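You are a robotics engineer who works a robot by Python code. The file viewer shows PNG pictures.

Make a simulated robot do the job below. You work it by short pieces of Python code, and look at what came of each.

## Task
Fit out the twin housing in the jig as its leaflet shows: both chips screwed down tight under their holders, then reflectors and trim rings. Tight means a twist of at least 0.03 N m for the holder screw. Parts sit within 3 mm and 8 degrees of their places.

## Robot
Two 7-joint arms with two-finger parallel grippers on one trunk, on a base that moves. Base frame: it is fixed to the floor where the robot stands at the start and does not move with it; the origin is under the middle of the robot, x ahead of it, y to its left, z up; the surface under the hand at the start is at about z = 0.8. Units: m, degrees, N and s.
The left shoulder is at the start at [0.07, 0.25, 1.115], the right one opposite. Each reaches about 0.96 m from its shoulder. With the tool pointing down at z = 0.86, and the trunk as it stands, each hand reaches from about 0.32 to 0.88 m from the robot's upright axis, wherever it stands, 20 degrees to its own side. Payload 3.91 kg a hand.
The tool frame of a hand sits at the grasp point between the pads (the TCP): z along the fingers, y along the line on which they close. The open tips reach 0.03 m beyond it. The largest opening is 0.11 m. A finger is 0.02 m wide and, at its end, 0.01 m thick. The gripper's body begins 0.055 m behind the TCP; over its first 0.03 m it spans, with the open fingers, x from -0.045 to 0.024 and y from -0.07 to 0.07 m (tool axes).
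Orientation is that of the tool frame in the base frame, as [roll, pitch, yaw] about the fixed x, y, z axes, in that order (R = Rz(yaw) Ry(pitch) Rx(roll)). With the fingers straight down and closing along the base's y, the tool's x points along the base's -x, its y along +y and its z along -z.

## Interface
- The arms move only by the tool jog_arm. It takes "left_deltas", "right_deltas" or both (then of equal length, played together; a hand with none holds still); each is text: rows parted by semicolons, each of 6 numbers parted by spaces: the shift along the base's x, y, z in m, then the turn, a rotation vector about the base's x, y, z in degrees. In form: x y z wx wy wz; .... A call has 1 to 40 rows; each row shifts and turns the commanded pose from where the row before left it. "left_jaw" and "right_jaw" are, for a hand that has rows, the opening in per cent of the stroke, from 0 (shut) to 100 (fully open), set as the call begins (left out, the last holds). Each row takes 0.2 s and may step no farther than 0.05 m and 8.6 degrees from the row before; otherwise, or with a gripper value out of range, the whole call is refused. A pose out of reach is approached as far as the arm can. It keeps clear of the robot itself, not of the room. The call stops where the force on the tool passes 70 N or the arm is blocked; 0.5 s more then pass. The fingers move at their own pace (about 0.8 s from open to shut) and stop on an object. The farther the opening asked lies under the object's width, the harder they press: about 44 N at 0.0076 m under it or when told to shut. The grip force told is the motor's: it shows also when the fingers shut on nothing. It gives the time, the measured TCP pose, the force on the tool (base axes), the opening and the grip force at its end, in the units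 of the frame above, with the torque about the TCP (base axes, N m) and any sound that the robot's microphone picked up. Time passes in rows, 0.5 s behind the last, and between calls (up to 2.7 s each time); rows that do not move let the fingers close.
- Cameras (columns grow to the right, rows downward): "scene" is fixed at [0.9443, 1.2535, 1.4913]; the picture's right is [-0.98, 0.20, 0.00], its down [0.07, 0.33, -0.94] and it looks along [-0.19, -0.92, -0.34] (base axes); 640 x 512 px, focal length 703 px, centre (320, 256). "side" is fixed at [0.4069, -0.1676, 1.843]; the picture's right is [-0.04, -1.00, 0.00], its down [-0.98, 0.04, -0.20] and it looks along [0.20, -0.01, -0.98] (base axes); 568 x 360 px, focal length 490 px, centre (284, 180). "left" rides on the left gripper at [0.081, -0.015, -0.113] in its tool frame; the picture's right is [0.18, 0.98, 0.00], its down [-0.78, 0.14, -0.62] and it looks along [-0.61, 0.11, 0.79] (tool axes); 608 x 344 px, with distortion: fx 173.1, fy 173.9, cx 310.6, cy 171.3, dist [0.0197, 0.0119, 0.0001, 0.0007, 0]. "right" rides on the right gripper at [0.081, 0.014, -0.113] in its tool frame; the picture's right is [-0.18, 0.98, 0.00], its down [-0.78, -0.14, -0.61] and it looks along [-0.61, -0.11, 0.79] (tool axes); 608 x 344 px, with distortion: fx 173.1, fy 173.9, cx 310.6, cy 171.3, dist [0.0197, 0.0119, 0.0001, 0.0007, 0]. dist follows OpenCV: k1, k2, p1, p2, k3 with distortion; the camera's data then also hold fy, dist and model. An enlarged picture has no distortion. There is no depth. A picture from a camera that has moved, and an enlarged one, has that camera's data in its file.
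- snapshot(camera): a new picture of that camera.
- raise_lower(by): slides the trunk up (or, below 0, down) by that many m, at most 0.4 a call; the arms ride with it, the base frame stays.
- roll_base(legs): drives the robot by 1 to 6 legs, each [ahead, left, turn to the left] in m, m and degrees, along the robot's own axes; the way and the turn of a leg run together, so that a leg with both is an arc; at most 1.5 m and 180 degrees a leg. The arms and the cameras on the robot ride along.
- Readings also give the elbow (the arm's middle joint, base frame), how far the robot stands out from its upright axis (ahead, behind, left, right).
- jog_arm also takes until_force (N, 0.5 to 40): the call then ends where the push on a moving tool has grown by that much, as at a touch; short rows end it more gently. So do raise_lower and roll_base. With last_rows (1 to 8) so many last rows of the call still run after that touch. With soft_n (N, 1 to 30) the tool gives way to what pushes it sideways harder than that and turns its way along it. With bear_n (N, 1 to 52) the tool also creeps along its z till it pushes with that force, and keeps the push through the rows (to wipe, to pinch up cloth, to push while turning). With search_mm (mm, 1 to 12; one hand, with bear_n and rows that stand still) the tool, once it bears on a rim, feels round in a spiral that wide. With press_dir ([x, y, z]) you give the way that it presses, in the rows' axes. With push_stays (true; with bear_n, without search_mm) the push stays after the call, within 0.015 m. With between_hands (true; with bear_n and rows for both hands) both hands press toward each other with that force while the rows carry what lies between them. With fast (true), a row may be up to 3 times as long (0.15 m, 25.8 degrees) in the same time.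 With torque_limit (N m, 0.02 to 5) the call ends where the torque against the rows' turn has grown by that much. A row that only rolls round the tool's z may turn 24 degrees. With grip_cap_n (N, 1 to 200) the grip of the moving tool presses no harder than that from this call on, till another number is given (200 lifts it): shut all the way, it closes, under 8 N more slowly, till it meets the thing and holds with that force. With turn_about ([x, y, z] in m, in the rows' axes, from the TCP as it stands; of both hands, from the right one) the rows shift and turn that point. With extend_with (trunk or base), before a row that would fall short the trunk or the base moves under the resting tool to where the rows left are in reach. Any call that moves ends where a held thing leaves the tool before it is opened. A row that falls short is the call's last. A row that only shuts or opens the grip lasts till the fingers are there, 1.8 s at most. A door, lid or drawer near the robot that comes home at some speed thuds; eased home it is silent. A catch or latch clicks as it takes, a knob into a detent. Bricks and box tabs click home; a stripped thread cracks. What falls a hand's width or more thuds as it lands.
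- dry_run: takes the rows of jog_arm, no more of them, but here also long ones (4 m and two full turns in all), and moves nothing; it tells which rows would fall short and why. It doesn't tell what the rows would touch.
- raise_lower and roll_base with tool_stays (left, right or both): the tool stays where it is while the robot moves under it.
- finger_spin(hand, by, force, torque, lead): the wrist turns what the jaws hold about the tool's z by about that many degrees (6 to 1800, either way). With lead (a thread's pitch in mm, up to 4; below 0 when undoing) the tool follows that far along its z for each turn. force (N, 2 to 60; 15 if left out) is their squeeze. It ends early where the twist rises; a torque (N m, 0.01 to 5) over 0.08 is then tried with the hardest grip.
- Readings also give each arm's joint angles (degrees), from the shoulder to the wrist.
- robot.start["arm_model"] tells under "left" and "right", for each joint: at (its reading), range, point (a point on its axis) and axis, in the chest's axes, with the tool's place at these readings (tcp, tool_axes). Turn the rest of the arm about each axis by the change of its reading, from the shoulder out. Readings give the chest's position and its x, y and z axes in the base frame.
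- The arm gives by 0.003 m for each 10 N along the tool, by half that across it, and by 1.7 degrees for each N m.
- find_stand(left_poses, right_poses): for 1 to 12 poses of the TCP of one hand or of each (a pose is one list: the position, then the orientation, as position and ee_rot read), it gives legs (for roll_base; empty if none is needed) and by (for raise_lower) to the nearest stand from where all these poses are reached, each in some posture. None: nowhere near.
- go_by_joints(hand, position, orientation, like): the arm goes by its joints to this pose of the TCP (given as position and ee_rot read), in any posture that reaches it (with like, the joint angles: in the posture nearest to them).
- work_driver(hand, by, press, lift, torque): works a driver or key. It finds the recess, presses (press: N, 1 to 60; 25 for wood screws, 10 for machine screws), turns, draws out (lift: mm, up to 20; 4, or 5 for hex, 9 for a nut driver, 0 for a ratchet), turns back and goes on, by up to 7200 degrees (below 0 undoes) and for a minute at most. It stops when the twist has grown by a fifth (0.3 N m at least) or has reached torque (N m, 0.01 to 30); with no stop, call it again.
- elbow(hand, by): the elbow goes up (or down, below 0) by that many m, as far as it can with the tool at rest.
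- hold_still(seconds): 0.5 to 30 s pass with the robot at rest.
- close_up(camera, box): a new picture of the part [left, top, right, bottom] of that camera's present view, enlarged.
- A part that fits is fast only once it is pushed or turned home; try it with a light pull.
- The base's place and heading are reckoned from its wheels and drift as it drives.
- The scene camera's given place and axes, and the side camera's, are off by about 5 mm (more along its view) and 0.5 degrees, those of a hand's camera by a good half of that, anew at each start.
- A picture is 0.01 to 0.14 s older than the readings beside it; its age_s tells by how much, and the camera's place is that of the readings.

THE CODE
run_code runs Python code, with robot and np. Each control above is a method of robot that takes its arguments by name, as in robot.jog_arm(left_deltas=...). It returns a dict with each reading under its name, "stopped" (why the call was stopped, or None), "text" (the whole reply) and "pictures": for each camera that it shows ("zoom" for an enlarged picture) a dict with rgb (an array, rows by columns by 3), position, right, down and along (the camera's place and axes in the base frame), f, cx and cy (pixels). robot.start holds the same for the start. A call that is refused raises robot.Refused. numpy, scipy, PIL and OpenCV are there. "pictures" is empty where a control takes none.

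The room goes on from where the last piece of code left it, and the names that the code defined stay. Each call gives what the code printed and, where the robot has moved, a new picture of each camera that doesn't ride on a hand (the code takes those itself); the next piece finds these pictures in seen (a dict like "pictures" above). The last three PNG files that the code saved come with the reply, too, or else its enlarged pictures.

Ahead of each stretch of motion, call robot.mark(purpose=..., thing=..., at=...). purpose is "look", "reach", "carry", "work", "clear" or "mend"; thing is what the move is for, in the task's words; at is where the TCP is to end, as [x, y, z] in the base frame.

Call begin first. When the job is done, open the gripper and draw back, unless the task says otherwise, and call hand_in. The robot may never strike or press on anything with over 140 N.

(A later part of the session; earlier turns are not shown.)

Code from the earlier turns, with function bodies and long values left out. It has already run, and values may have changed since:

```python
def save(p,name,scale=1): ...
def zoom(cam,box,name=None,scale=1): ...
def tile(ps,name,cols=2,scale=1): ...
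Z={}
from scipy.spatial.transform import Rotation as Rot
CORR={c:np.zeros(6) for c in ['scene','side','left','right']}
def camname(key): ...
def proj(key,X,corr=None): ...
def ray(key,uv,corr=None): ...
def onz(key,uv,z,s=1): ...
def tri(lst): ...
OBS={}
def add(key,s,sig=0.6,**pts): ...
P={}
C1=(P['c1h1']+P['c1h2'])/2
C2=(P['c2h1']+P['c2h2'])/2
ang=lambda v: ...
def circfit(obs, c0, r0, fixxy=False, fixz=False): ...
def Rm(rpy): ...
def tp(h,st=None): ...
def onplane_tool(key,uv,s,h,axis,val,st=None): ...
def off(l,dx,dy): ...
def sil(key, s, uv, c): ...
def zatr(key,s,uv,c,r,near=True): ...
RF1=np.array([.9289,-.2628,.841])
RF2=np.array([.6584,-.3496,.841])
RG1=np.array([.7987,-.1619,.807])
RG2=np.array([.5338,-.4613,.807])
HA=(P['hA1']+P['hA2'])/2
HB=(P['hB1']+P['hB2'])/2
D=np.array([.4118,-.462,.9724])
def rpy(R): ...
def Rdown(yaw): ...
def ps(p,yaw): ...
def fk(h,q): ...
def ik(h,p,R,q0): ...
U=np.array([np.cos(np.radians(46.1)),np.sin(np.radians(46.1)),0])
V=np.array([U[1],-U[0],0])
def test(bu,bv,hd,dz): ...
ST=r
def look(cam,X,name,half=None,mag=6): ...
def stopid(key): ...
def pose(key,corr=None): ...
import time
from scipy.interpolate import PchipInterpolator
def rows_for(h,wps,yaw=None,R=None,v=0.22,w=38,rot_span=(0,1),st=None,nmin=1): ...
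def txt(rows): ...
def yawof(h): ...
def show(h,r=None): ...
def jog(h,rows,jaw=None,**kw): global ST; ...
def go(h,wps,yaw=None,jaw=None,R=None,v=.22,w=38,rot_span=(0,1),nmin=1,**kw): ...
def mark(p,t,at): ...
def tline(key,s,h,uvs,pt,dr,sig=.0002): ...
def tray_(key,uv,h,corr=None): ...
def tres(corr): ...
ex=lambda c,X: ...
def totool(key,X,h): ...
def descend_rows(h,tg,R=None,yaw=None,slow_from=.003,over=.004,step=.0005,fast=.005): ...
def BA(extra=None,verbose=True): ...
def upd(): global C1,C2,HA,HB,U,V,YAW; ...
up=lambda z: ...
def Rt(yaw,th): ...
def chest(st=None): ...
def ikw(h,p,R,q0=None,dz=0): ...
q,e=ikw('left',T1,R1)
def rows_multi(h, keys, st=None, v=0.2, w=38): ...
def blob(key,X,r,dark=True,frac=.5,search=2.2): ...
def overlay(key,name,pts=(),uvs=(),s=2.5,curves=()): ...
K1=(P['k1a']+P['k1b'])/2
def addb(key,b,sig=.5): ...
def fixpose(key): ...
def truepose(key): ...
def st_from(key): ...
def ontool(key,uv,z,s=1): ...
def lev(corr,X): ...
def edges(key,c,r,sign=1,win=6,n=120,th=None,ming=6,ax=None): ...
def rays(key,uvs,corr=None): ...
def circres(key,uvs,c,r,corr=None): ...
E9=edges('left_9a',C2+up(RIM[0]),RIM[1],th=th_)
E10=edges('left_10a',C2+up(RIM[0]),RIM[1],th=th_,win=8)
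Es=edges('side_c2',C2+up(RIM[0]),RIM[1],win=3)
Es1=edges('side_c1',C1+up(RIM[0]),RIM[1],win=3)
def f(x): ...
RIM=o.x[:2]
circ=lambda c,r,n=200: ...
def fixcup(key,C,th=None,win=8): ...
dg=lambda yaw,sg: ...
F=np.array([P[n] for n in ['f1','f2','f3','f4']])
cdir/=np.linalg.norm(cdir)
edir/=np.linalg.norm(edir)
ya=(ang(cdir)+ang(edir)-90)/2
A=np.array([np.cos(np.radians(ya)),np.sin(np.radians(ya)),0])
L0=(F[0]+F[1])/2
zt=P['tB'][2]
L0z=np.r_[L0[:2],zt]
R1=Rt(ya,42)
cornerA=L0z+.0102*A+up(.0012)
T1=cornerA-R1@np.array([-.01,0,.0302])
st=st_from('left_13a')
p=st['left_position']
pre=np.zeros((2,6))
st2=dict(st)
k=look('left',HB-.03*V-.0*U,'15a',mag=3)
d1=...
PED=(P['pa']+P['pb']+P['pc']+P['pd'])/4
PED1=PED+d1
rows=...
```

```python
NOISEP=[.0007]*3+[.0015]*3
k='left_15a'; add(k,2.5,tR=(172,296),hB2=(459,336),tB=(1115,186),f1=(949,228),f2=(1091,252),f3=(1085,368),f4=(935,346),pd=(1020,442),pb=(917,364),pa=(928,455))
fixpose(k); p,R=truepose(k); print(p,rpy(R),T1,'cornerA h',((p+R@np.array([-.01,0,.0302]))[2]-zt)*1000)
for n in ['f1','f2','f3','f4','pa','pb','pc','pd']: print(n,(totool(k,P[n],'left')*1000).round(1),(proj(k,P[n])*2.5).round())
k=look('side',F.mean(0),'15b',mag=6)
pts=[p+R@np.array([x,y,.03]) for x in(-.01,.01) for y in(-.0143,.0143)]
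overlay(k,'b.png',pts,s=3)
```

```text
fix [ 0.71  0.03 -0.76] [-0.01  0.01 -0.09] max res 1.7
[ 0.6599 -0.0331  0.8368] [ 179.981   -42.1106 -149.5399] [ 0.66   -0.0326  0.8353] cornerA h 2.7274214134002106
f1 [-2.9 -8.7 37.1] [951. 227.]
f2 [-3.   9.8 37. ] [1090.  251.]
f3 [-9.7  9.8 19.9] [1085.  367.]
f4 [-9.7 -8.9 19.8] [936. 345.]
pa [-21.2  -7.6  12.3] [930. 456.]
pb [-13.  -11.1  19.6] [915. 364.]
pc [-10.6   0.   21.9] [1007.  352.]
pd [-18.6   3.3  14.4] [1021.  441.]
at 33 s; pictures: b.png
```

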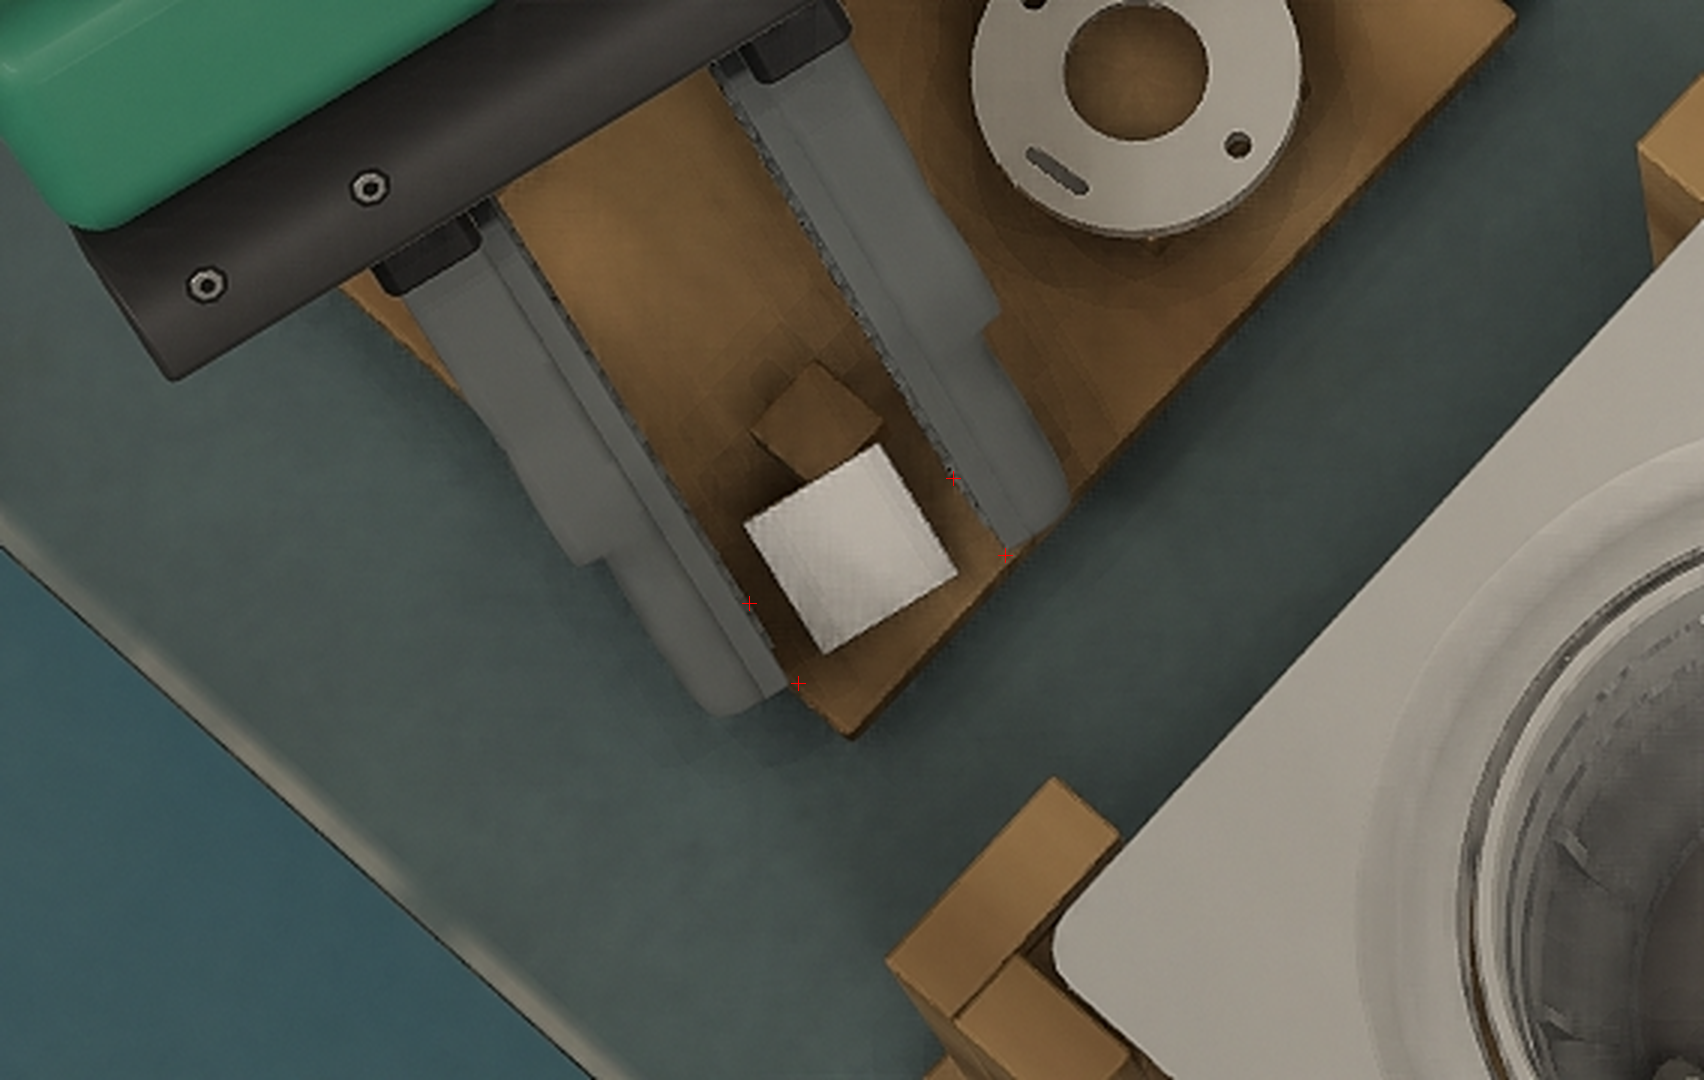

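```python
p,R=truepose('left_15a'); d=R@np.array([-.0017,.0004,.0007]); rows=np.zeros((2,6)); rows[0,:3]=d
r=jog('left',rows)
r=jog('left',np.zeros((4,6)),jaw=0,grip_cap_n=10)
k=look('left',HB-.03*V-.0*U,'16a',mag=3); overlay(k,'a.png',[P[n] for n in ['f1','f2','f3','f4','hB1','hB2','tB','tR','pd']])
k=look('side',F.mean(0),'16b',mag=6); overlay(k,'b.png',F,s=3)
```

```text
left t 33.7 p [0.6604, -0.0331, 0.835] rot [-180.0, -42.1, -149.9] yaw 30.1 F [0.5, 0.2, 0.1] M [0.01, 0.0, -0.03] w 0.0286 0.0 q [69.7, 66.9, -87.9, 114.1, -63.3, 59.7, -73.3] stopped: None []
left t 35.5 p [0.6594, -0.0337, 0.8353] rot [-179.7, -41.7, -149.9] yaw 30.1 F [-0.6, 0.3, 0.4] M [0.01, 0.02, -0.04] w 0.0186 9.0 q [69.8, 66.8, -87.9, 114.2, -63.8, 59.7, -72.9] stopped: None []
at 36 s; pictures: scene, side, a.png, b.png
```

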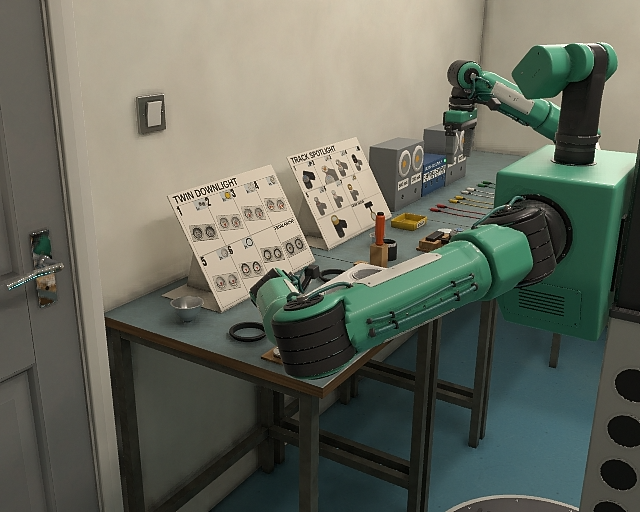

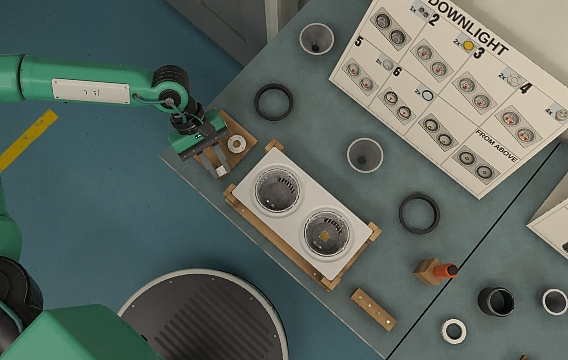

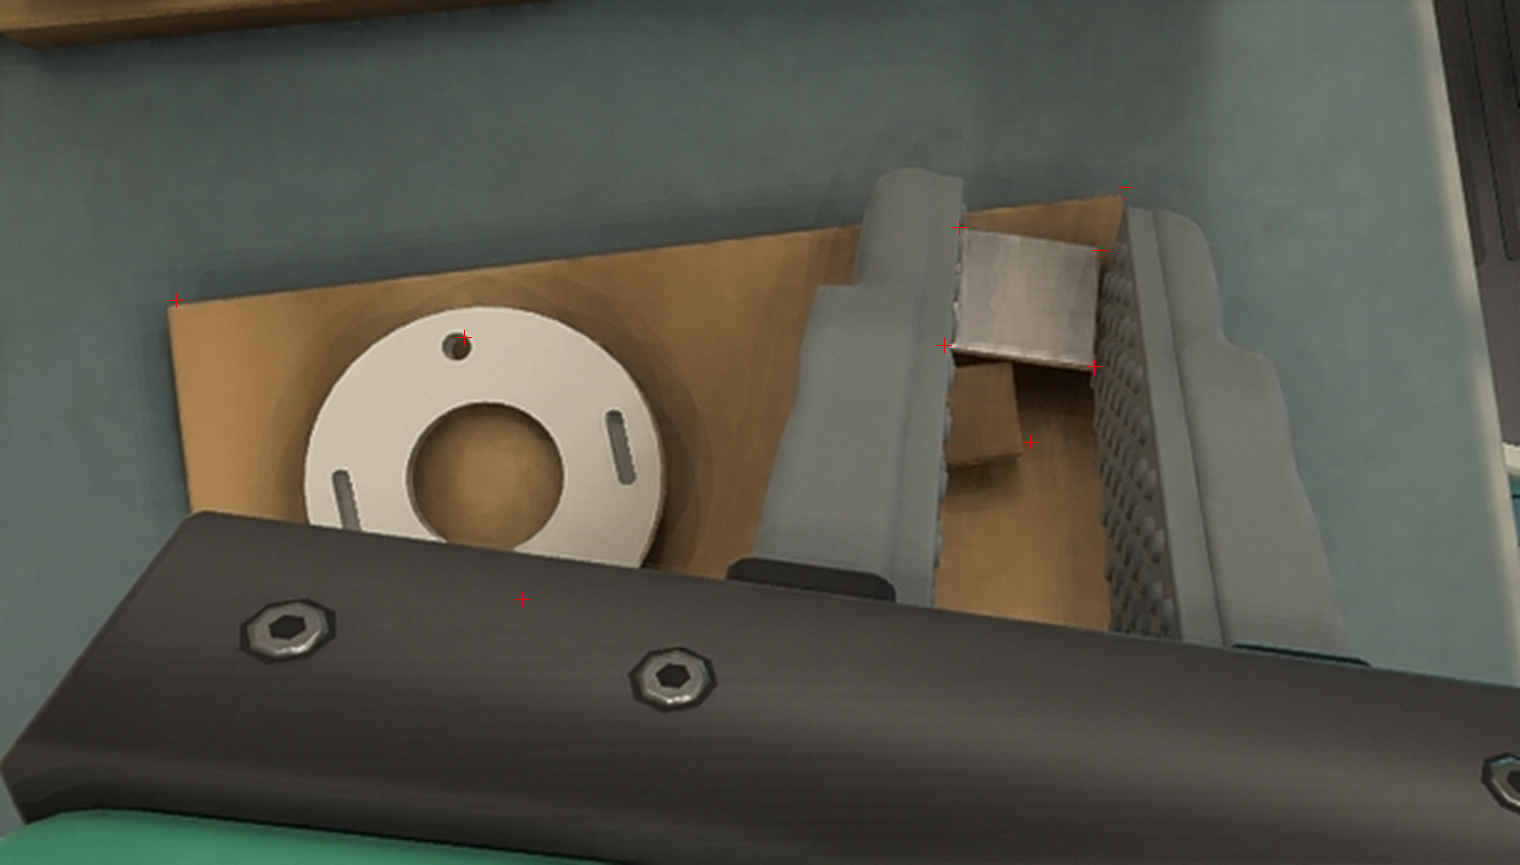

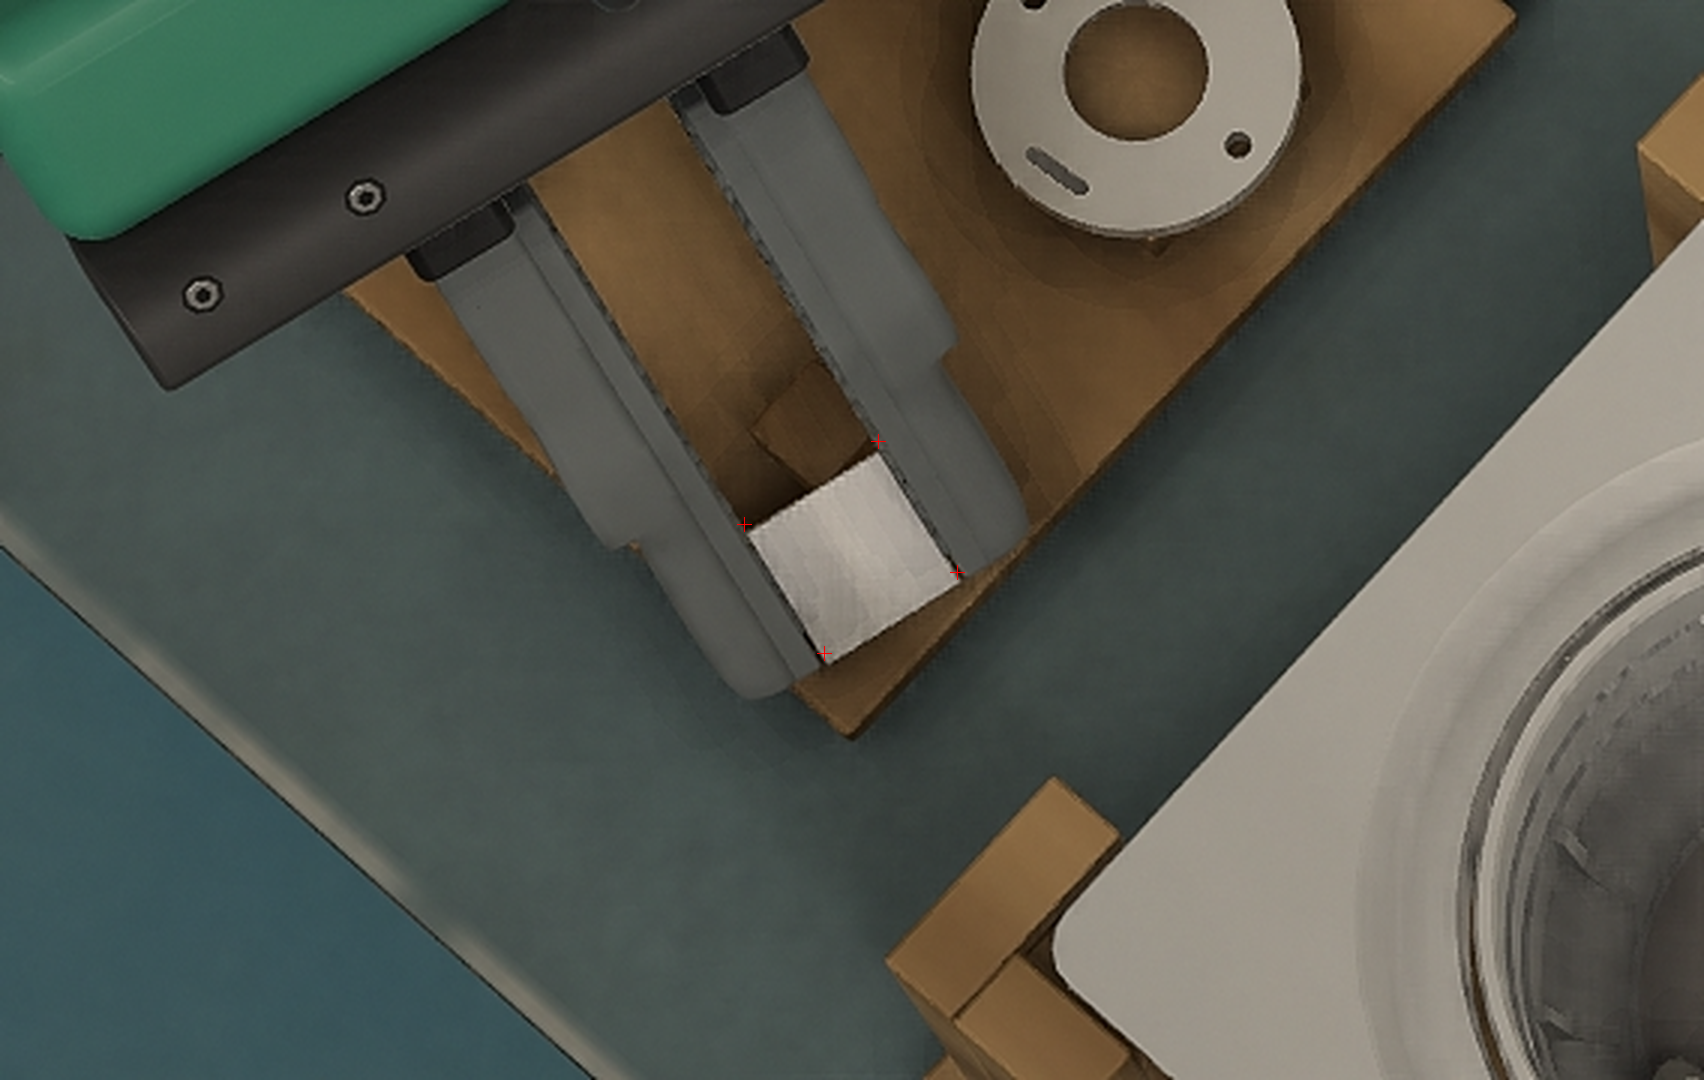

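```python
k='left_16a'; add(k,2.5,tR=(169,306),hB2=(457,346),tB=(1123,196),pd=(1022,453)); fixpose(k)
G=[tri([('left_16a',np.array(a)/2.5),('side_16b',np.array(b)/3)]) for a,b in [((959,229),(962,581)),((1102,251),(828,665)),((1094,368),(749,535)),((950,344),(880,452))]]
Gt=np.array([totool(k,g,'left') for g in G]); print((Gt*1000).round(1))
def rows_tip(h,wps,R,tip,v=.15,w=34,rot_span=(0,1),st=None,Rmid=None):
    p0,R0=tp(h,st); pts=np.array([p0+R0@tip]+[np.array(x,float) for x in wps])
    rv=Rot.from_matrix(R@R0.T).as_rotvec()
    s=np.r_[0,np.cumsum(np.linalg.norm(np.diff(pts,axis=0),axis=1)+1e-7)]; f=PchipInterpolator(s/s[-1],pts); n=2
    while True:
        t=np.linspace(0,1,n+1); e=0.4*t+0.6*(3*t*t-2*t**3); a=np.clip((e-rot_span[0])/(rot_span[1]-rot_span[0]),0,1)
        Rs=[(Rot.from_rotvec(rv*x).as_matrix()@R0 if Rmid is None else Rmid(x)) for x in a]
        if Rmid is not None:
            Rs=[Rot.from_rotvec((1-x)*Rot.from_matrix(R0@Rmid(0).T).as_rotvec()).as_matrix()@Rx for x,Rx in zip(a,Rs)]
        q=np.array([c-Rx@tip for c,Rx in zip(f(e),Rs)])
        dp=np.diff(q,axis=0); da=np.array([Rot.from_matrix(Rs[i+1]@Rs[i].T).as_rotvec(degrees=True) for i in range(n)])
        if np.linalg.norm(dp,axis=1).max()<=min(.049,v*.21) and np.linalg.norm(da,axis=1).max()<=min(8.4,w*.21): break
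        n+=1
    return np.c_[dp,da],q,Rs
def handpts(h,w=.02):
    import itertools; sy=-1 if h=='left' else 1; o=[]
    for xs,ys,zs in [((-.01,.01),(-w/2-.01,-w/2,w/2,w/2+.01),(.03,.015,.003)),((-.011,.011),(-w/2-.015,w/2+.015),(.003,-.02,-.055)),((-.024,.024),np.linspace(-.07,.07,5),(-.055,-.085)),((-.045,),(-.02,.02),(-.055,-.1)),((-.03,.03),np.linspace(-.08,.08,5),(-.08,-.12)),((.058,.104),(sy*.015-.022,sy*.015+.022),(-.1,-.145))]:
        o+=list(itertools.product(xs,ys,zs))
    return np.array(o)
def ground(X):
    u,v=X@U,X@V; g=np.full(len(X),0.0); u1,v1=C1@U,C1@V; zt_=P['tB'][2]
    g[(u<.547)&(v>.426)]=zt_-.006
    g[(u>.402)&(u<.52)&(v>.478)&(v<.60)]=zt_
    for c,r_,z in((HA,.022,.0125),(HB,.022,.0125),(RG1,.046,.007),(RG2,.046,.007),(RF1,.042,.041),(RF2,.042,.041),(D,.028,.175)): g[np.linalg.norm(X[:,:2]-c[:2],axis=1)<r_]=zt_+z
    g[(u>u1-.21)&(u<u1+.08)&(np.abs(v-v1)<.078)]=zt_+.08
    m=(u>-.045)&(u<.386)&(v>.808); g[m]=np.minimum(.80+(v[m]-.808)*1.68,1.065)
    return g
def clear(h,q,Rs,w=.02):
    hp=handpts(h,w); out=[]
    for p,R in zip(q,Rs):
        X=p+hp@R.T; c=X[:,2]-ground(X); i=np.argmin(c); out.append((round(c[i]*1000),tuple((hp[i]*1000).round().astype(int).tolist())))
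    return out
ps2,th2=-60.,-50.; R2=Rt(ps2,th2); dv=np.array([np.cos(np.radians(ps2)),np.sin(np.radians(ps2)),0])
Lt=(Gt[0]+Gt[1])/2; cB=np.array([.01,0,.0302])
Lw=np.r_[(PED1+dv*(.00575/np.cos(np.radians(16.4))+.0095))[:2],0]
T2=Lw-R2@Lt; T2[2]=zt+.0008-(R2@cB)[2]; print('T2',T2,'chip low edge h',((T2+R2@Lt)[2]-zt)*1000,'chip dir elev',np.degrees(np.arcsin((R2@((Gt[2]+Gt[3])/2-Lt))[2]/np.linalg.norm((Gt[2]+Gt[3])/2-Lt))))
tip=np.array([0,0,.03]); st=st_from(k); p,R=truepose(k); t0=p+R@tip; t2=T2+R2@tip
rows,q_,Rs=rows_tip('left',[t0+up(.018),(t0+t2)/2+up(.03),t2+up(.018),t2+up(.009)],R2,tip,rot_span=(.1,.93),st=st,Rmid=lambda x:Rt(ya+(ps2-ya)*x,42+(th2-42)*x))
print(len(rows),clear('left',q_,Rs)); print(robot.dry_run(left_deltas=txt(rows))['text'][:200])
```

```text
fix [ 0.64 -0.97  0.38] [ 0.04  0.02 -0.11] max res 1.9
[[-1.1 -9.1 37.3]
 [-0.9  9.7 37.3]
 [-7.9  9.4 20.2]
 [-7.  -8.8 19.3]]
T2 [0.6935 0.0168 0.8328] chip low edge h 4.657013090246909 chip dir elev 60.04563643316806
29 [(1, (-10, 10, 30)), (3, (-10, 10, 30)), (6, (-10, 10, 30)), (9, (-10, 10, 30)), (12, (-10, 10, 30)), (15, (-10, 20, 30)), (19, (-10, 20, 30)), (21, (-10, 20, 30)), (24, (-10, 20, 30)), (27, (-10, 20, 30)), (29, (-10, 20, 30)), (32, (-10, 20, 30)), (34, (-10, 20, 30)), (36, (-10, -20, 30)), (38, (-10, -20, 30)), (37, (10, -20, 30)), (37, (10, -20, 30)), (35, (10, -20, 30)), (34, (10, -20, 30)), (32, (10, -20, 30)), (30, (10, -20, 30)), (28, (10, -20, 30)), (25, (10, -20, 30)), (23, (10, -20, 30)), (21, (10, -20, 30)), (19, (10, -20, 30)), (17, (10, -20, 30)), (14, (10, -20, 30)), (12, (10, -20, 30)), (10, (10, -20, 30))]
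every row is in reach
at 36 s; pictures: scene, side
```

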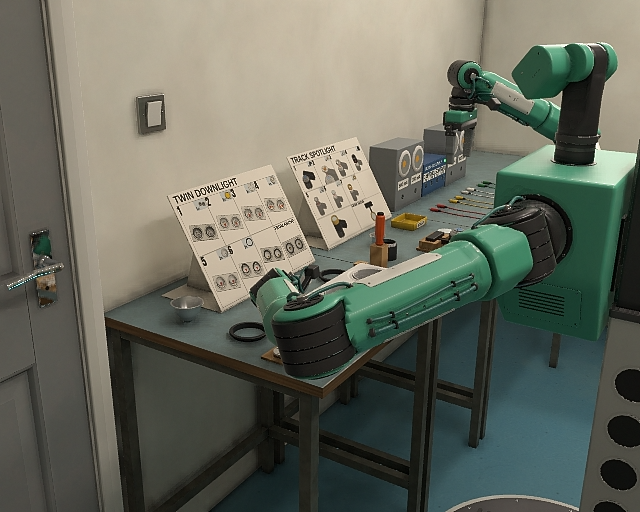

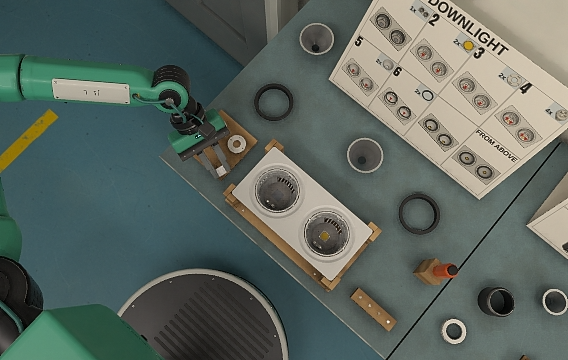

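```python
rows,q_,Rs=rows_tip('left',[t0+up(.02),(t0+t2)/2+up(.034),t2+up(.022),t2+up(.013)],R2,tip,w=38,rot_span=(.1,.93),st=st,Rmid=lambda x:Rt(ya+(ps2-ya)*x,42+(th2-42)*x))
mark('mend','chip (turn it face up)',T2)
r=jog('left',rows); print(q_[-1],rpy(R2),r['left_elbow'])
k=look('left',PED1+up(.008),'17a',mag=4); overlay(k,'a.png',[P[n] for n in ['hA1','hA2','hB1','hB2','tL','tT']]+[P[n]+d1 for n in ['pa','pb','pc','pd']])
k=look('side',PED1,'17b',mag=6); overlay(k,'b.png',[],s=3)
k=look('scene',PED1+up(.01),'17c',mag=6); overlay(k,'c.png',[],s=2.5)
```

```text
left t 42.0 p [0.6949, 0.0161, 0.8463] rot [179.7, 49.9, 119.7] yaw -60.3 F [-0.1, 0.0, 0.2] M [0.01, 0.01, 0.04] w 0.0186 9.2 q [26.9, 80.4, -56.0, 142.7, -163.6, 50.2, -114.5] stopped: None []
[0.6935 0.0168 0.8458] [180.  50. 120.] [0.6977, 0.4974, 1.0392]
at 42 s; pictures: scene, side, a.png, b.png, c.png
```

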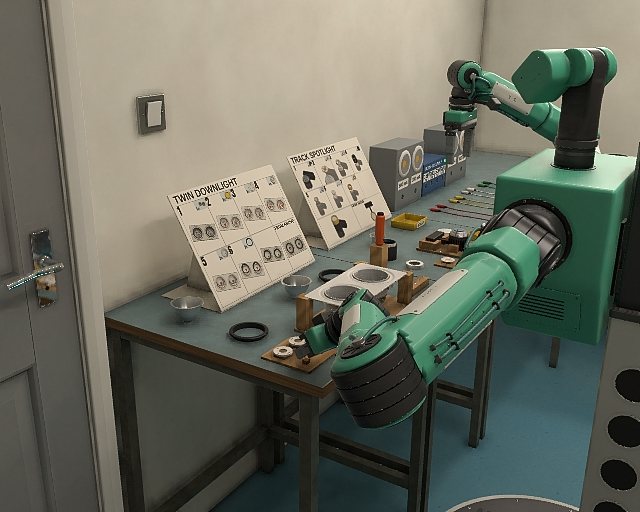

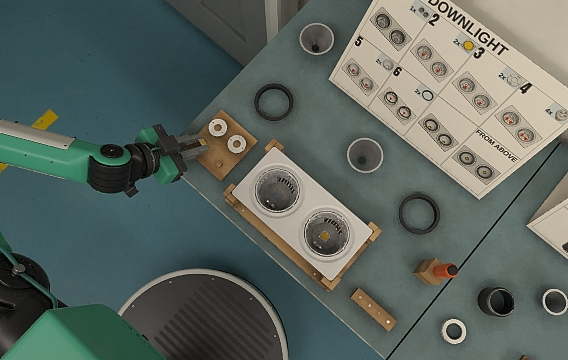

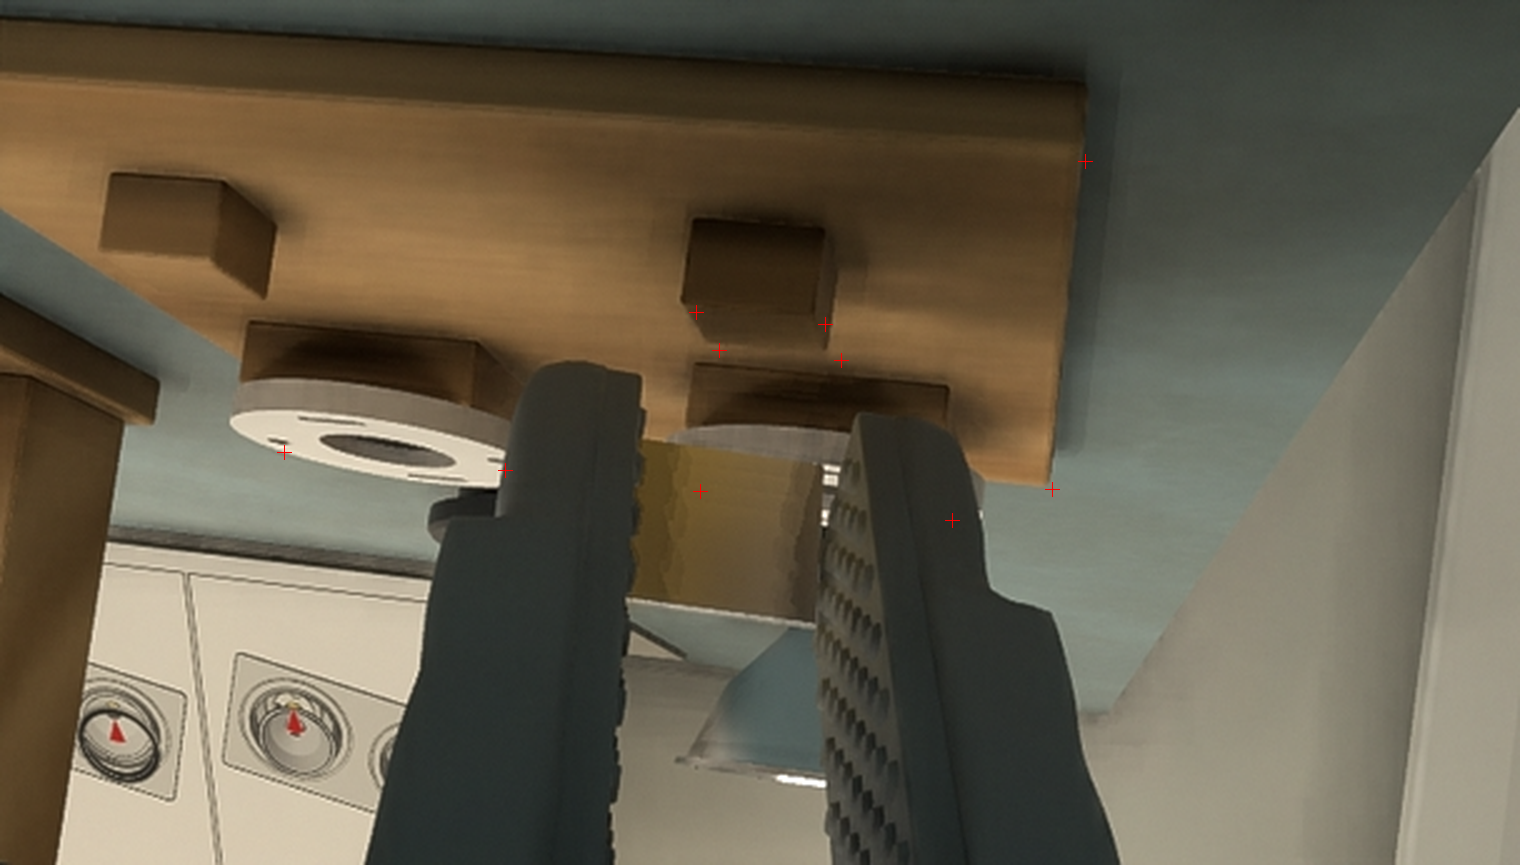

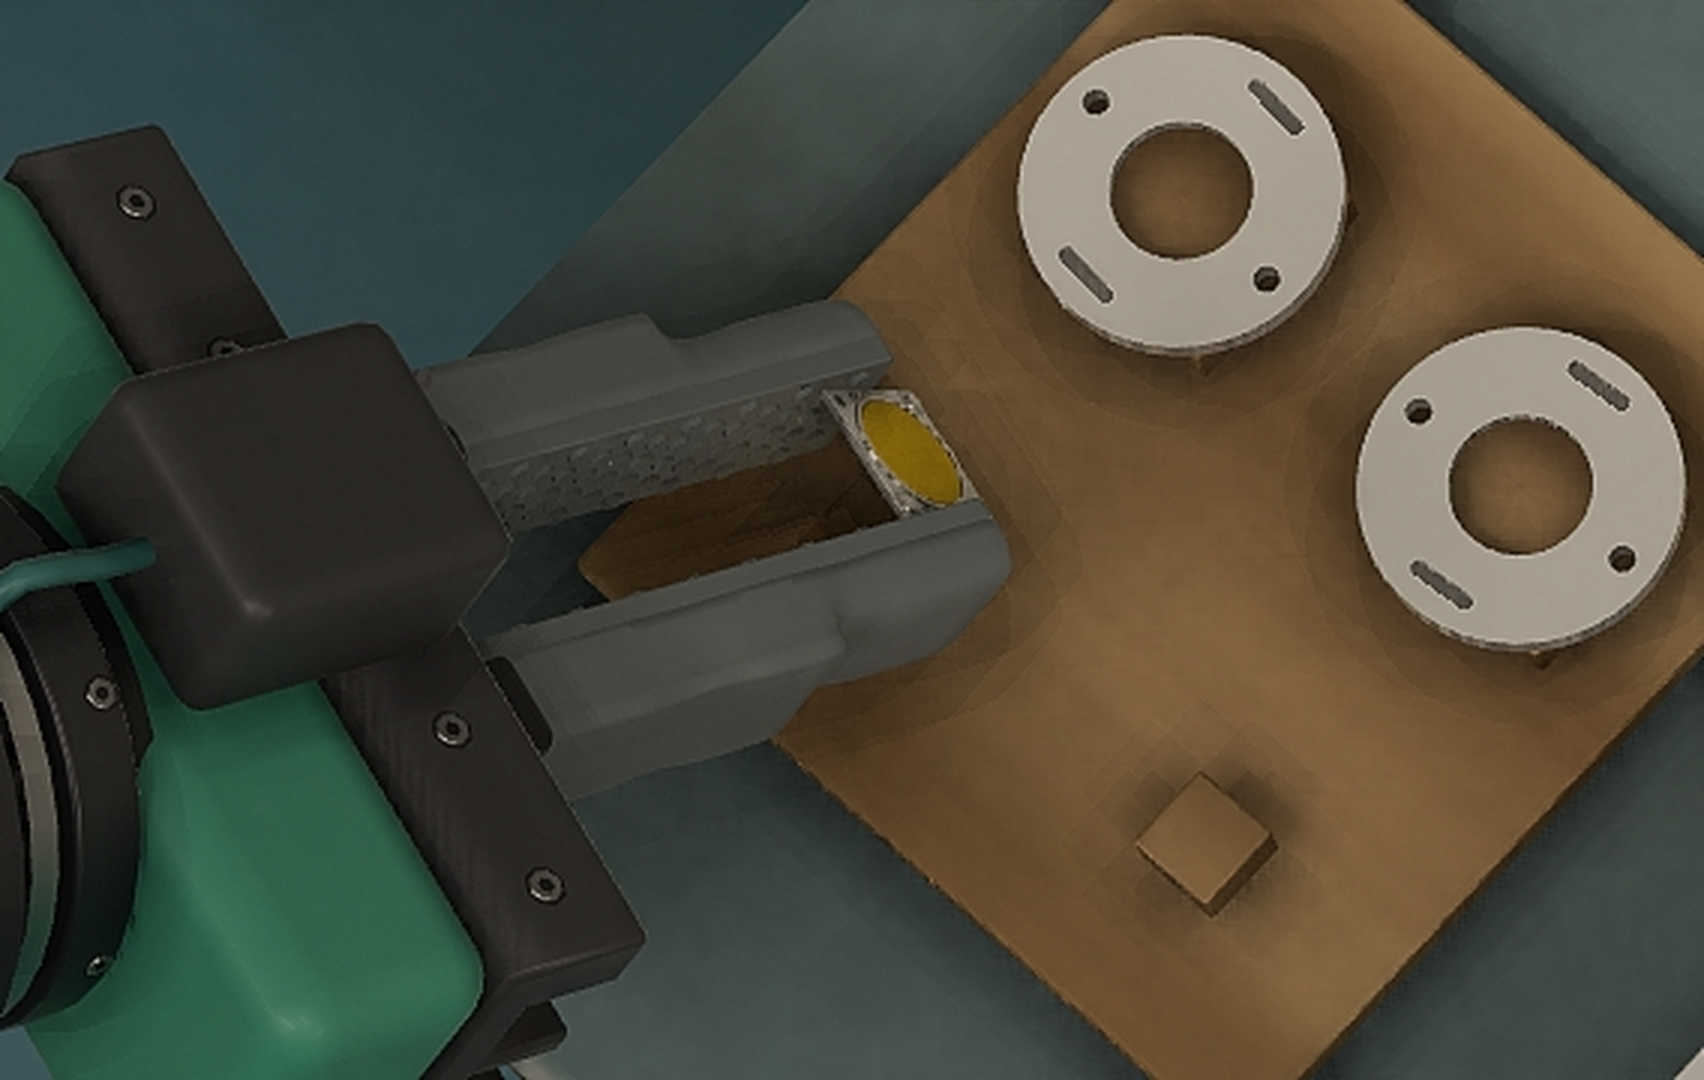

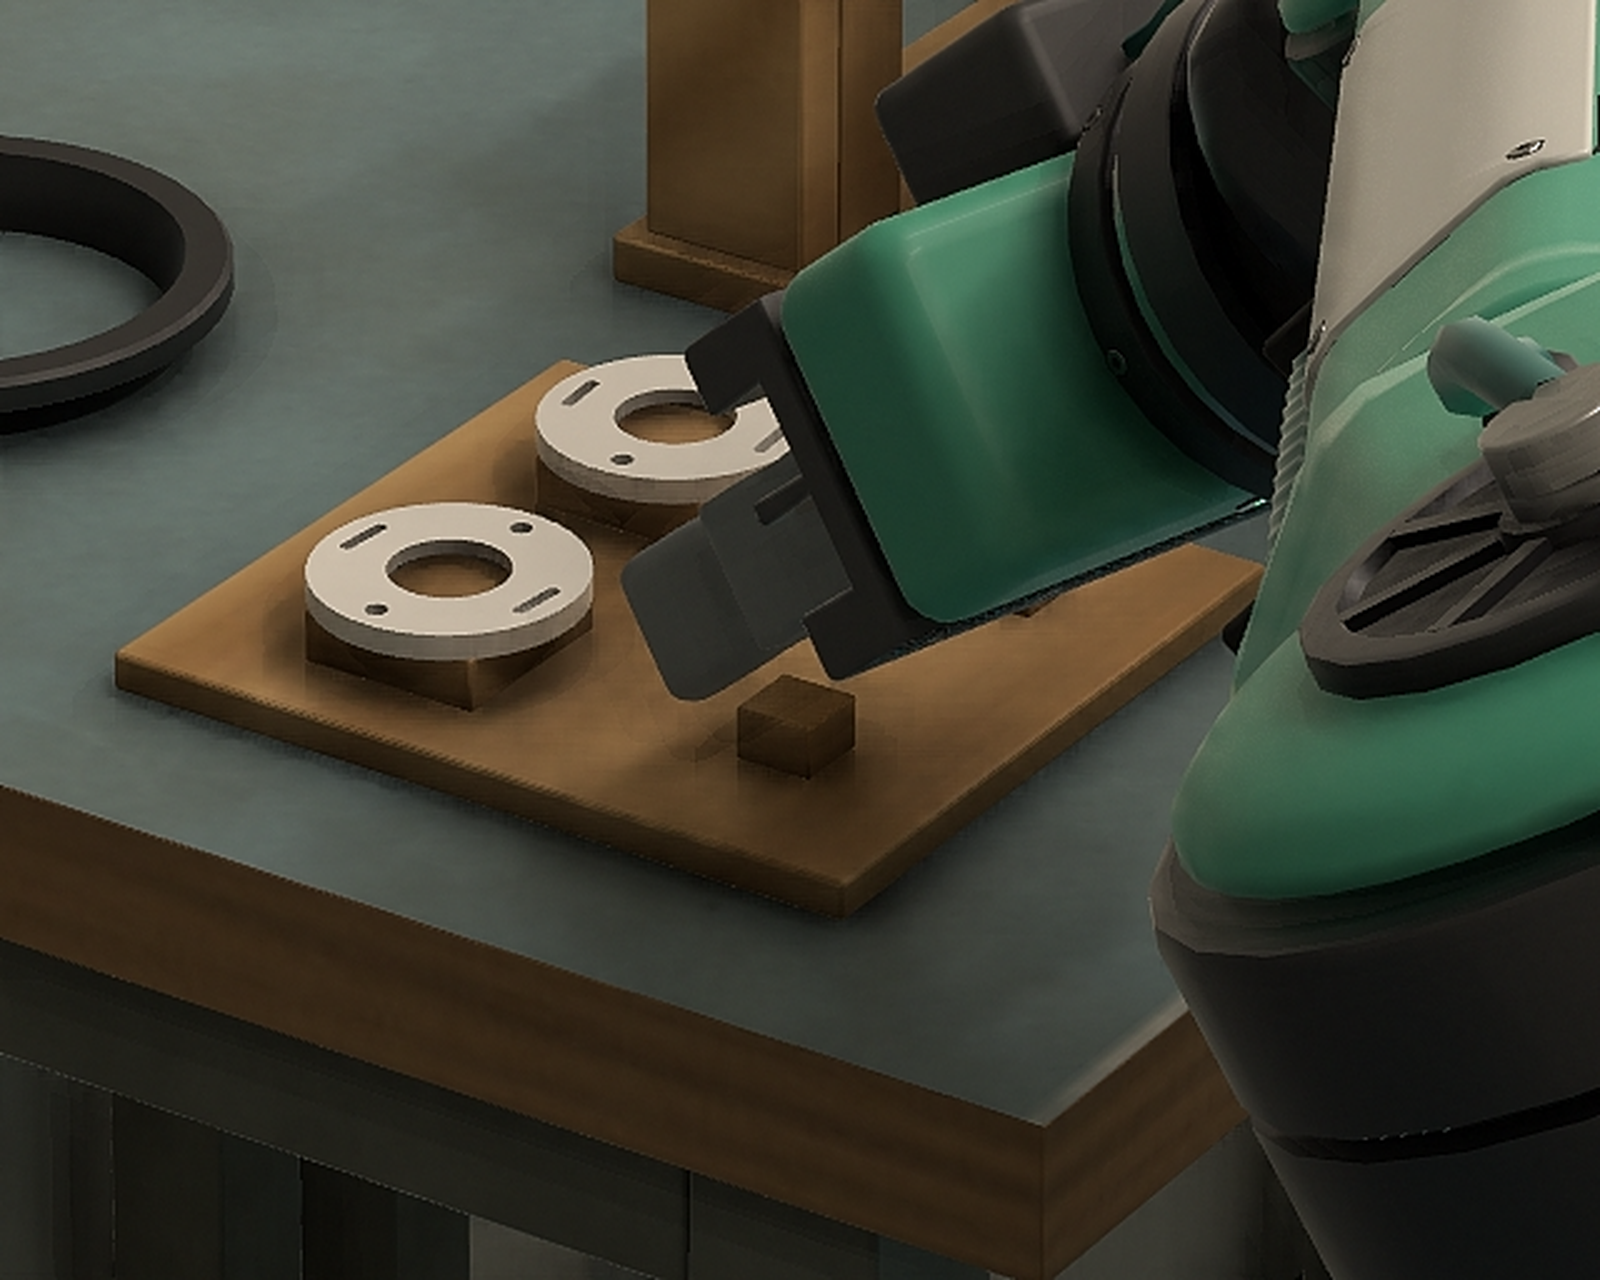

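```python
add('left_17a',2.5,sig=.9,tL=(1081,143),tT=(1049,483),hB2=(279,441),pc=(99,249),pd=(212,258),pa=(266,298),rc=(681,300),rd=(813,312),ra=(827,349),rb=(707,340))
add('scene_17c',2.5,sig=.8,ra=(738,708),rb=(784,676),rc=(856,693),rd=(810,727))
Z['side_17b']['st']={a:ST[a] for a in ST if a.startswith('left')}
OBS.pop(('left_11a','c2h1'),None)
def ex(c,X):
    r=[lev(c,X),tres(c)]
    for k,E,cn in CIRC: r.append(circres(k,E,(X[cn+'h1']+X[cn+'h2'])/2+up(RIM[0]),RIM[1],c)/1.5)
    return np.concatenate(r)
CIRC=[('left_9a',E9[::3],'c2'),('left_10a',E10[::3],'c2'),('side_c2',Es[::5],'c2'),('side_c1',Es1[::5],'c1')]
for kk in list(CORR):
    if isinstance(kk,tuple) and not any(stopid(k)==kk for k,n in OBS): CORR.pop(kk)
t0_=time.time(); s=BA(ex); upd(); print(time.time()-t0_)
zt=(P['tB'][2]+P['tL'][2])/2
k='left_17a'; p,R=truepose(k); print(p,rpy(R),'zt',zt)
ev=np.array([-dv[1],dv[0],0]); PED1=np.mean([P[n] for n in('ra','rb','rc','rd')],0)
loc=lambda X:np.round([(X-PED1)@dv*1000,(X-PED1)@ev*1000,(X[2]-zt)*1000],1)
for n in ['ra','rb','rc','rd']: print(n,loc(P[n]))
print('chip',[loc(p+R@g) for g in Gt],'B',loc(p+R@cB))
print([ (proj(k,p+R@g)*2.5).round() for g in Gt],[ (proj('side_17b',p+R@g)*3).round() for g in Gt])
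```

```text
scene [ 2.84  1.95 11.19] [ 0.287  0.524 -0.391]
side [1.58 1.08 3.04] [-0.058 -0.008  0.184]
left [-1.97  1.44 -1.09] [-0.07 -0.21 -0.2 ]
right [-0.02  0.74 -6.12] [ 0.445 -0.032 -0.073]
E [4.3  2.24 0.19] [-0.028  0.024  0.393]
left [ 0.38  0.04 -0.56] [-0.01   0.008 -0.011]
left [ 0.33 -1.04  0.55] [ 0.034  0.016 -0.06 ]
left [0.43 0.95 0.46] [-0.022  0.052 -0.028]
C1 [ 0.5856 -0.1603  0.8262] C2 [ 0.4967 -0.2538  0.8262] yaw 46.42605713487172
24.992746114730835
[0.6935 0.0167 0.8456] [179.729   49.8475 119.8454] zt 0.804701095324047
ra [3.8 7.2 8.4]
rb [ 7.  -3.7  8.5]
rc [-3.7 -7.3  8.4]
rd [-7.2  3.9  8.6]
chip [array([14.4, -8.8, 17.6]), array([14.2, 10.1, 17.5]), array([ 5.7,  9.7, 33.9]), array([ 4.4, -8.5, 33.7])] B [ 1.8  0.4 13.8]
[array([635., 441.]), array([825., 470.]), array([815., 626.]), array([622., 594.])] [array([993., 517.]), array([913., 390.]), array([830., 390.]), array([898., 522.])]
at 42 s; pictures: none, as the robot has not moved
```

```python
d=dv*.002-ev*.0005+up(-.0132); n=6
rows=np.zeros((n,6)); wts=np.array([.27,.27,.2,.13,.08,.05]); rows[:,2]=d[2]*wts; rows[:2,:2]=d[:2]/2
r=jog('left',rows,until_force=3)
k=look('left',PED1+up(.003),'18a',mag=4); overlay(k,'a.png',[P[n] for n in ['hB2','tL','tT','pa','pc','pd','ra','rb','rc','rd']])
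k=look('scene',PED1+up(.01),'18c',mag=6); overlay(k,'c.png',[],s=2)
```

```text
left t 43.4 p [0.6932, 0.0146, 0.8331] rot [179.7, 49.9, 119.7] yaw -60.3 F [0.7, -0.6, 1.1] M [-0.04, -0.03, 0.03] w 0.0186 9.4 q [16.4, 77.6, -46.5, 141.5, -164.5, 50.5, -117.2] stopped: None []
at 43 s; pictures: scene, side, a.png, c.png
```

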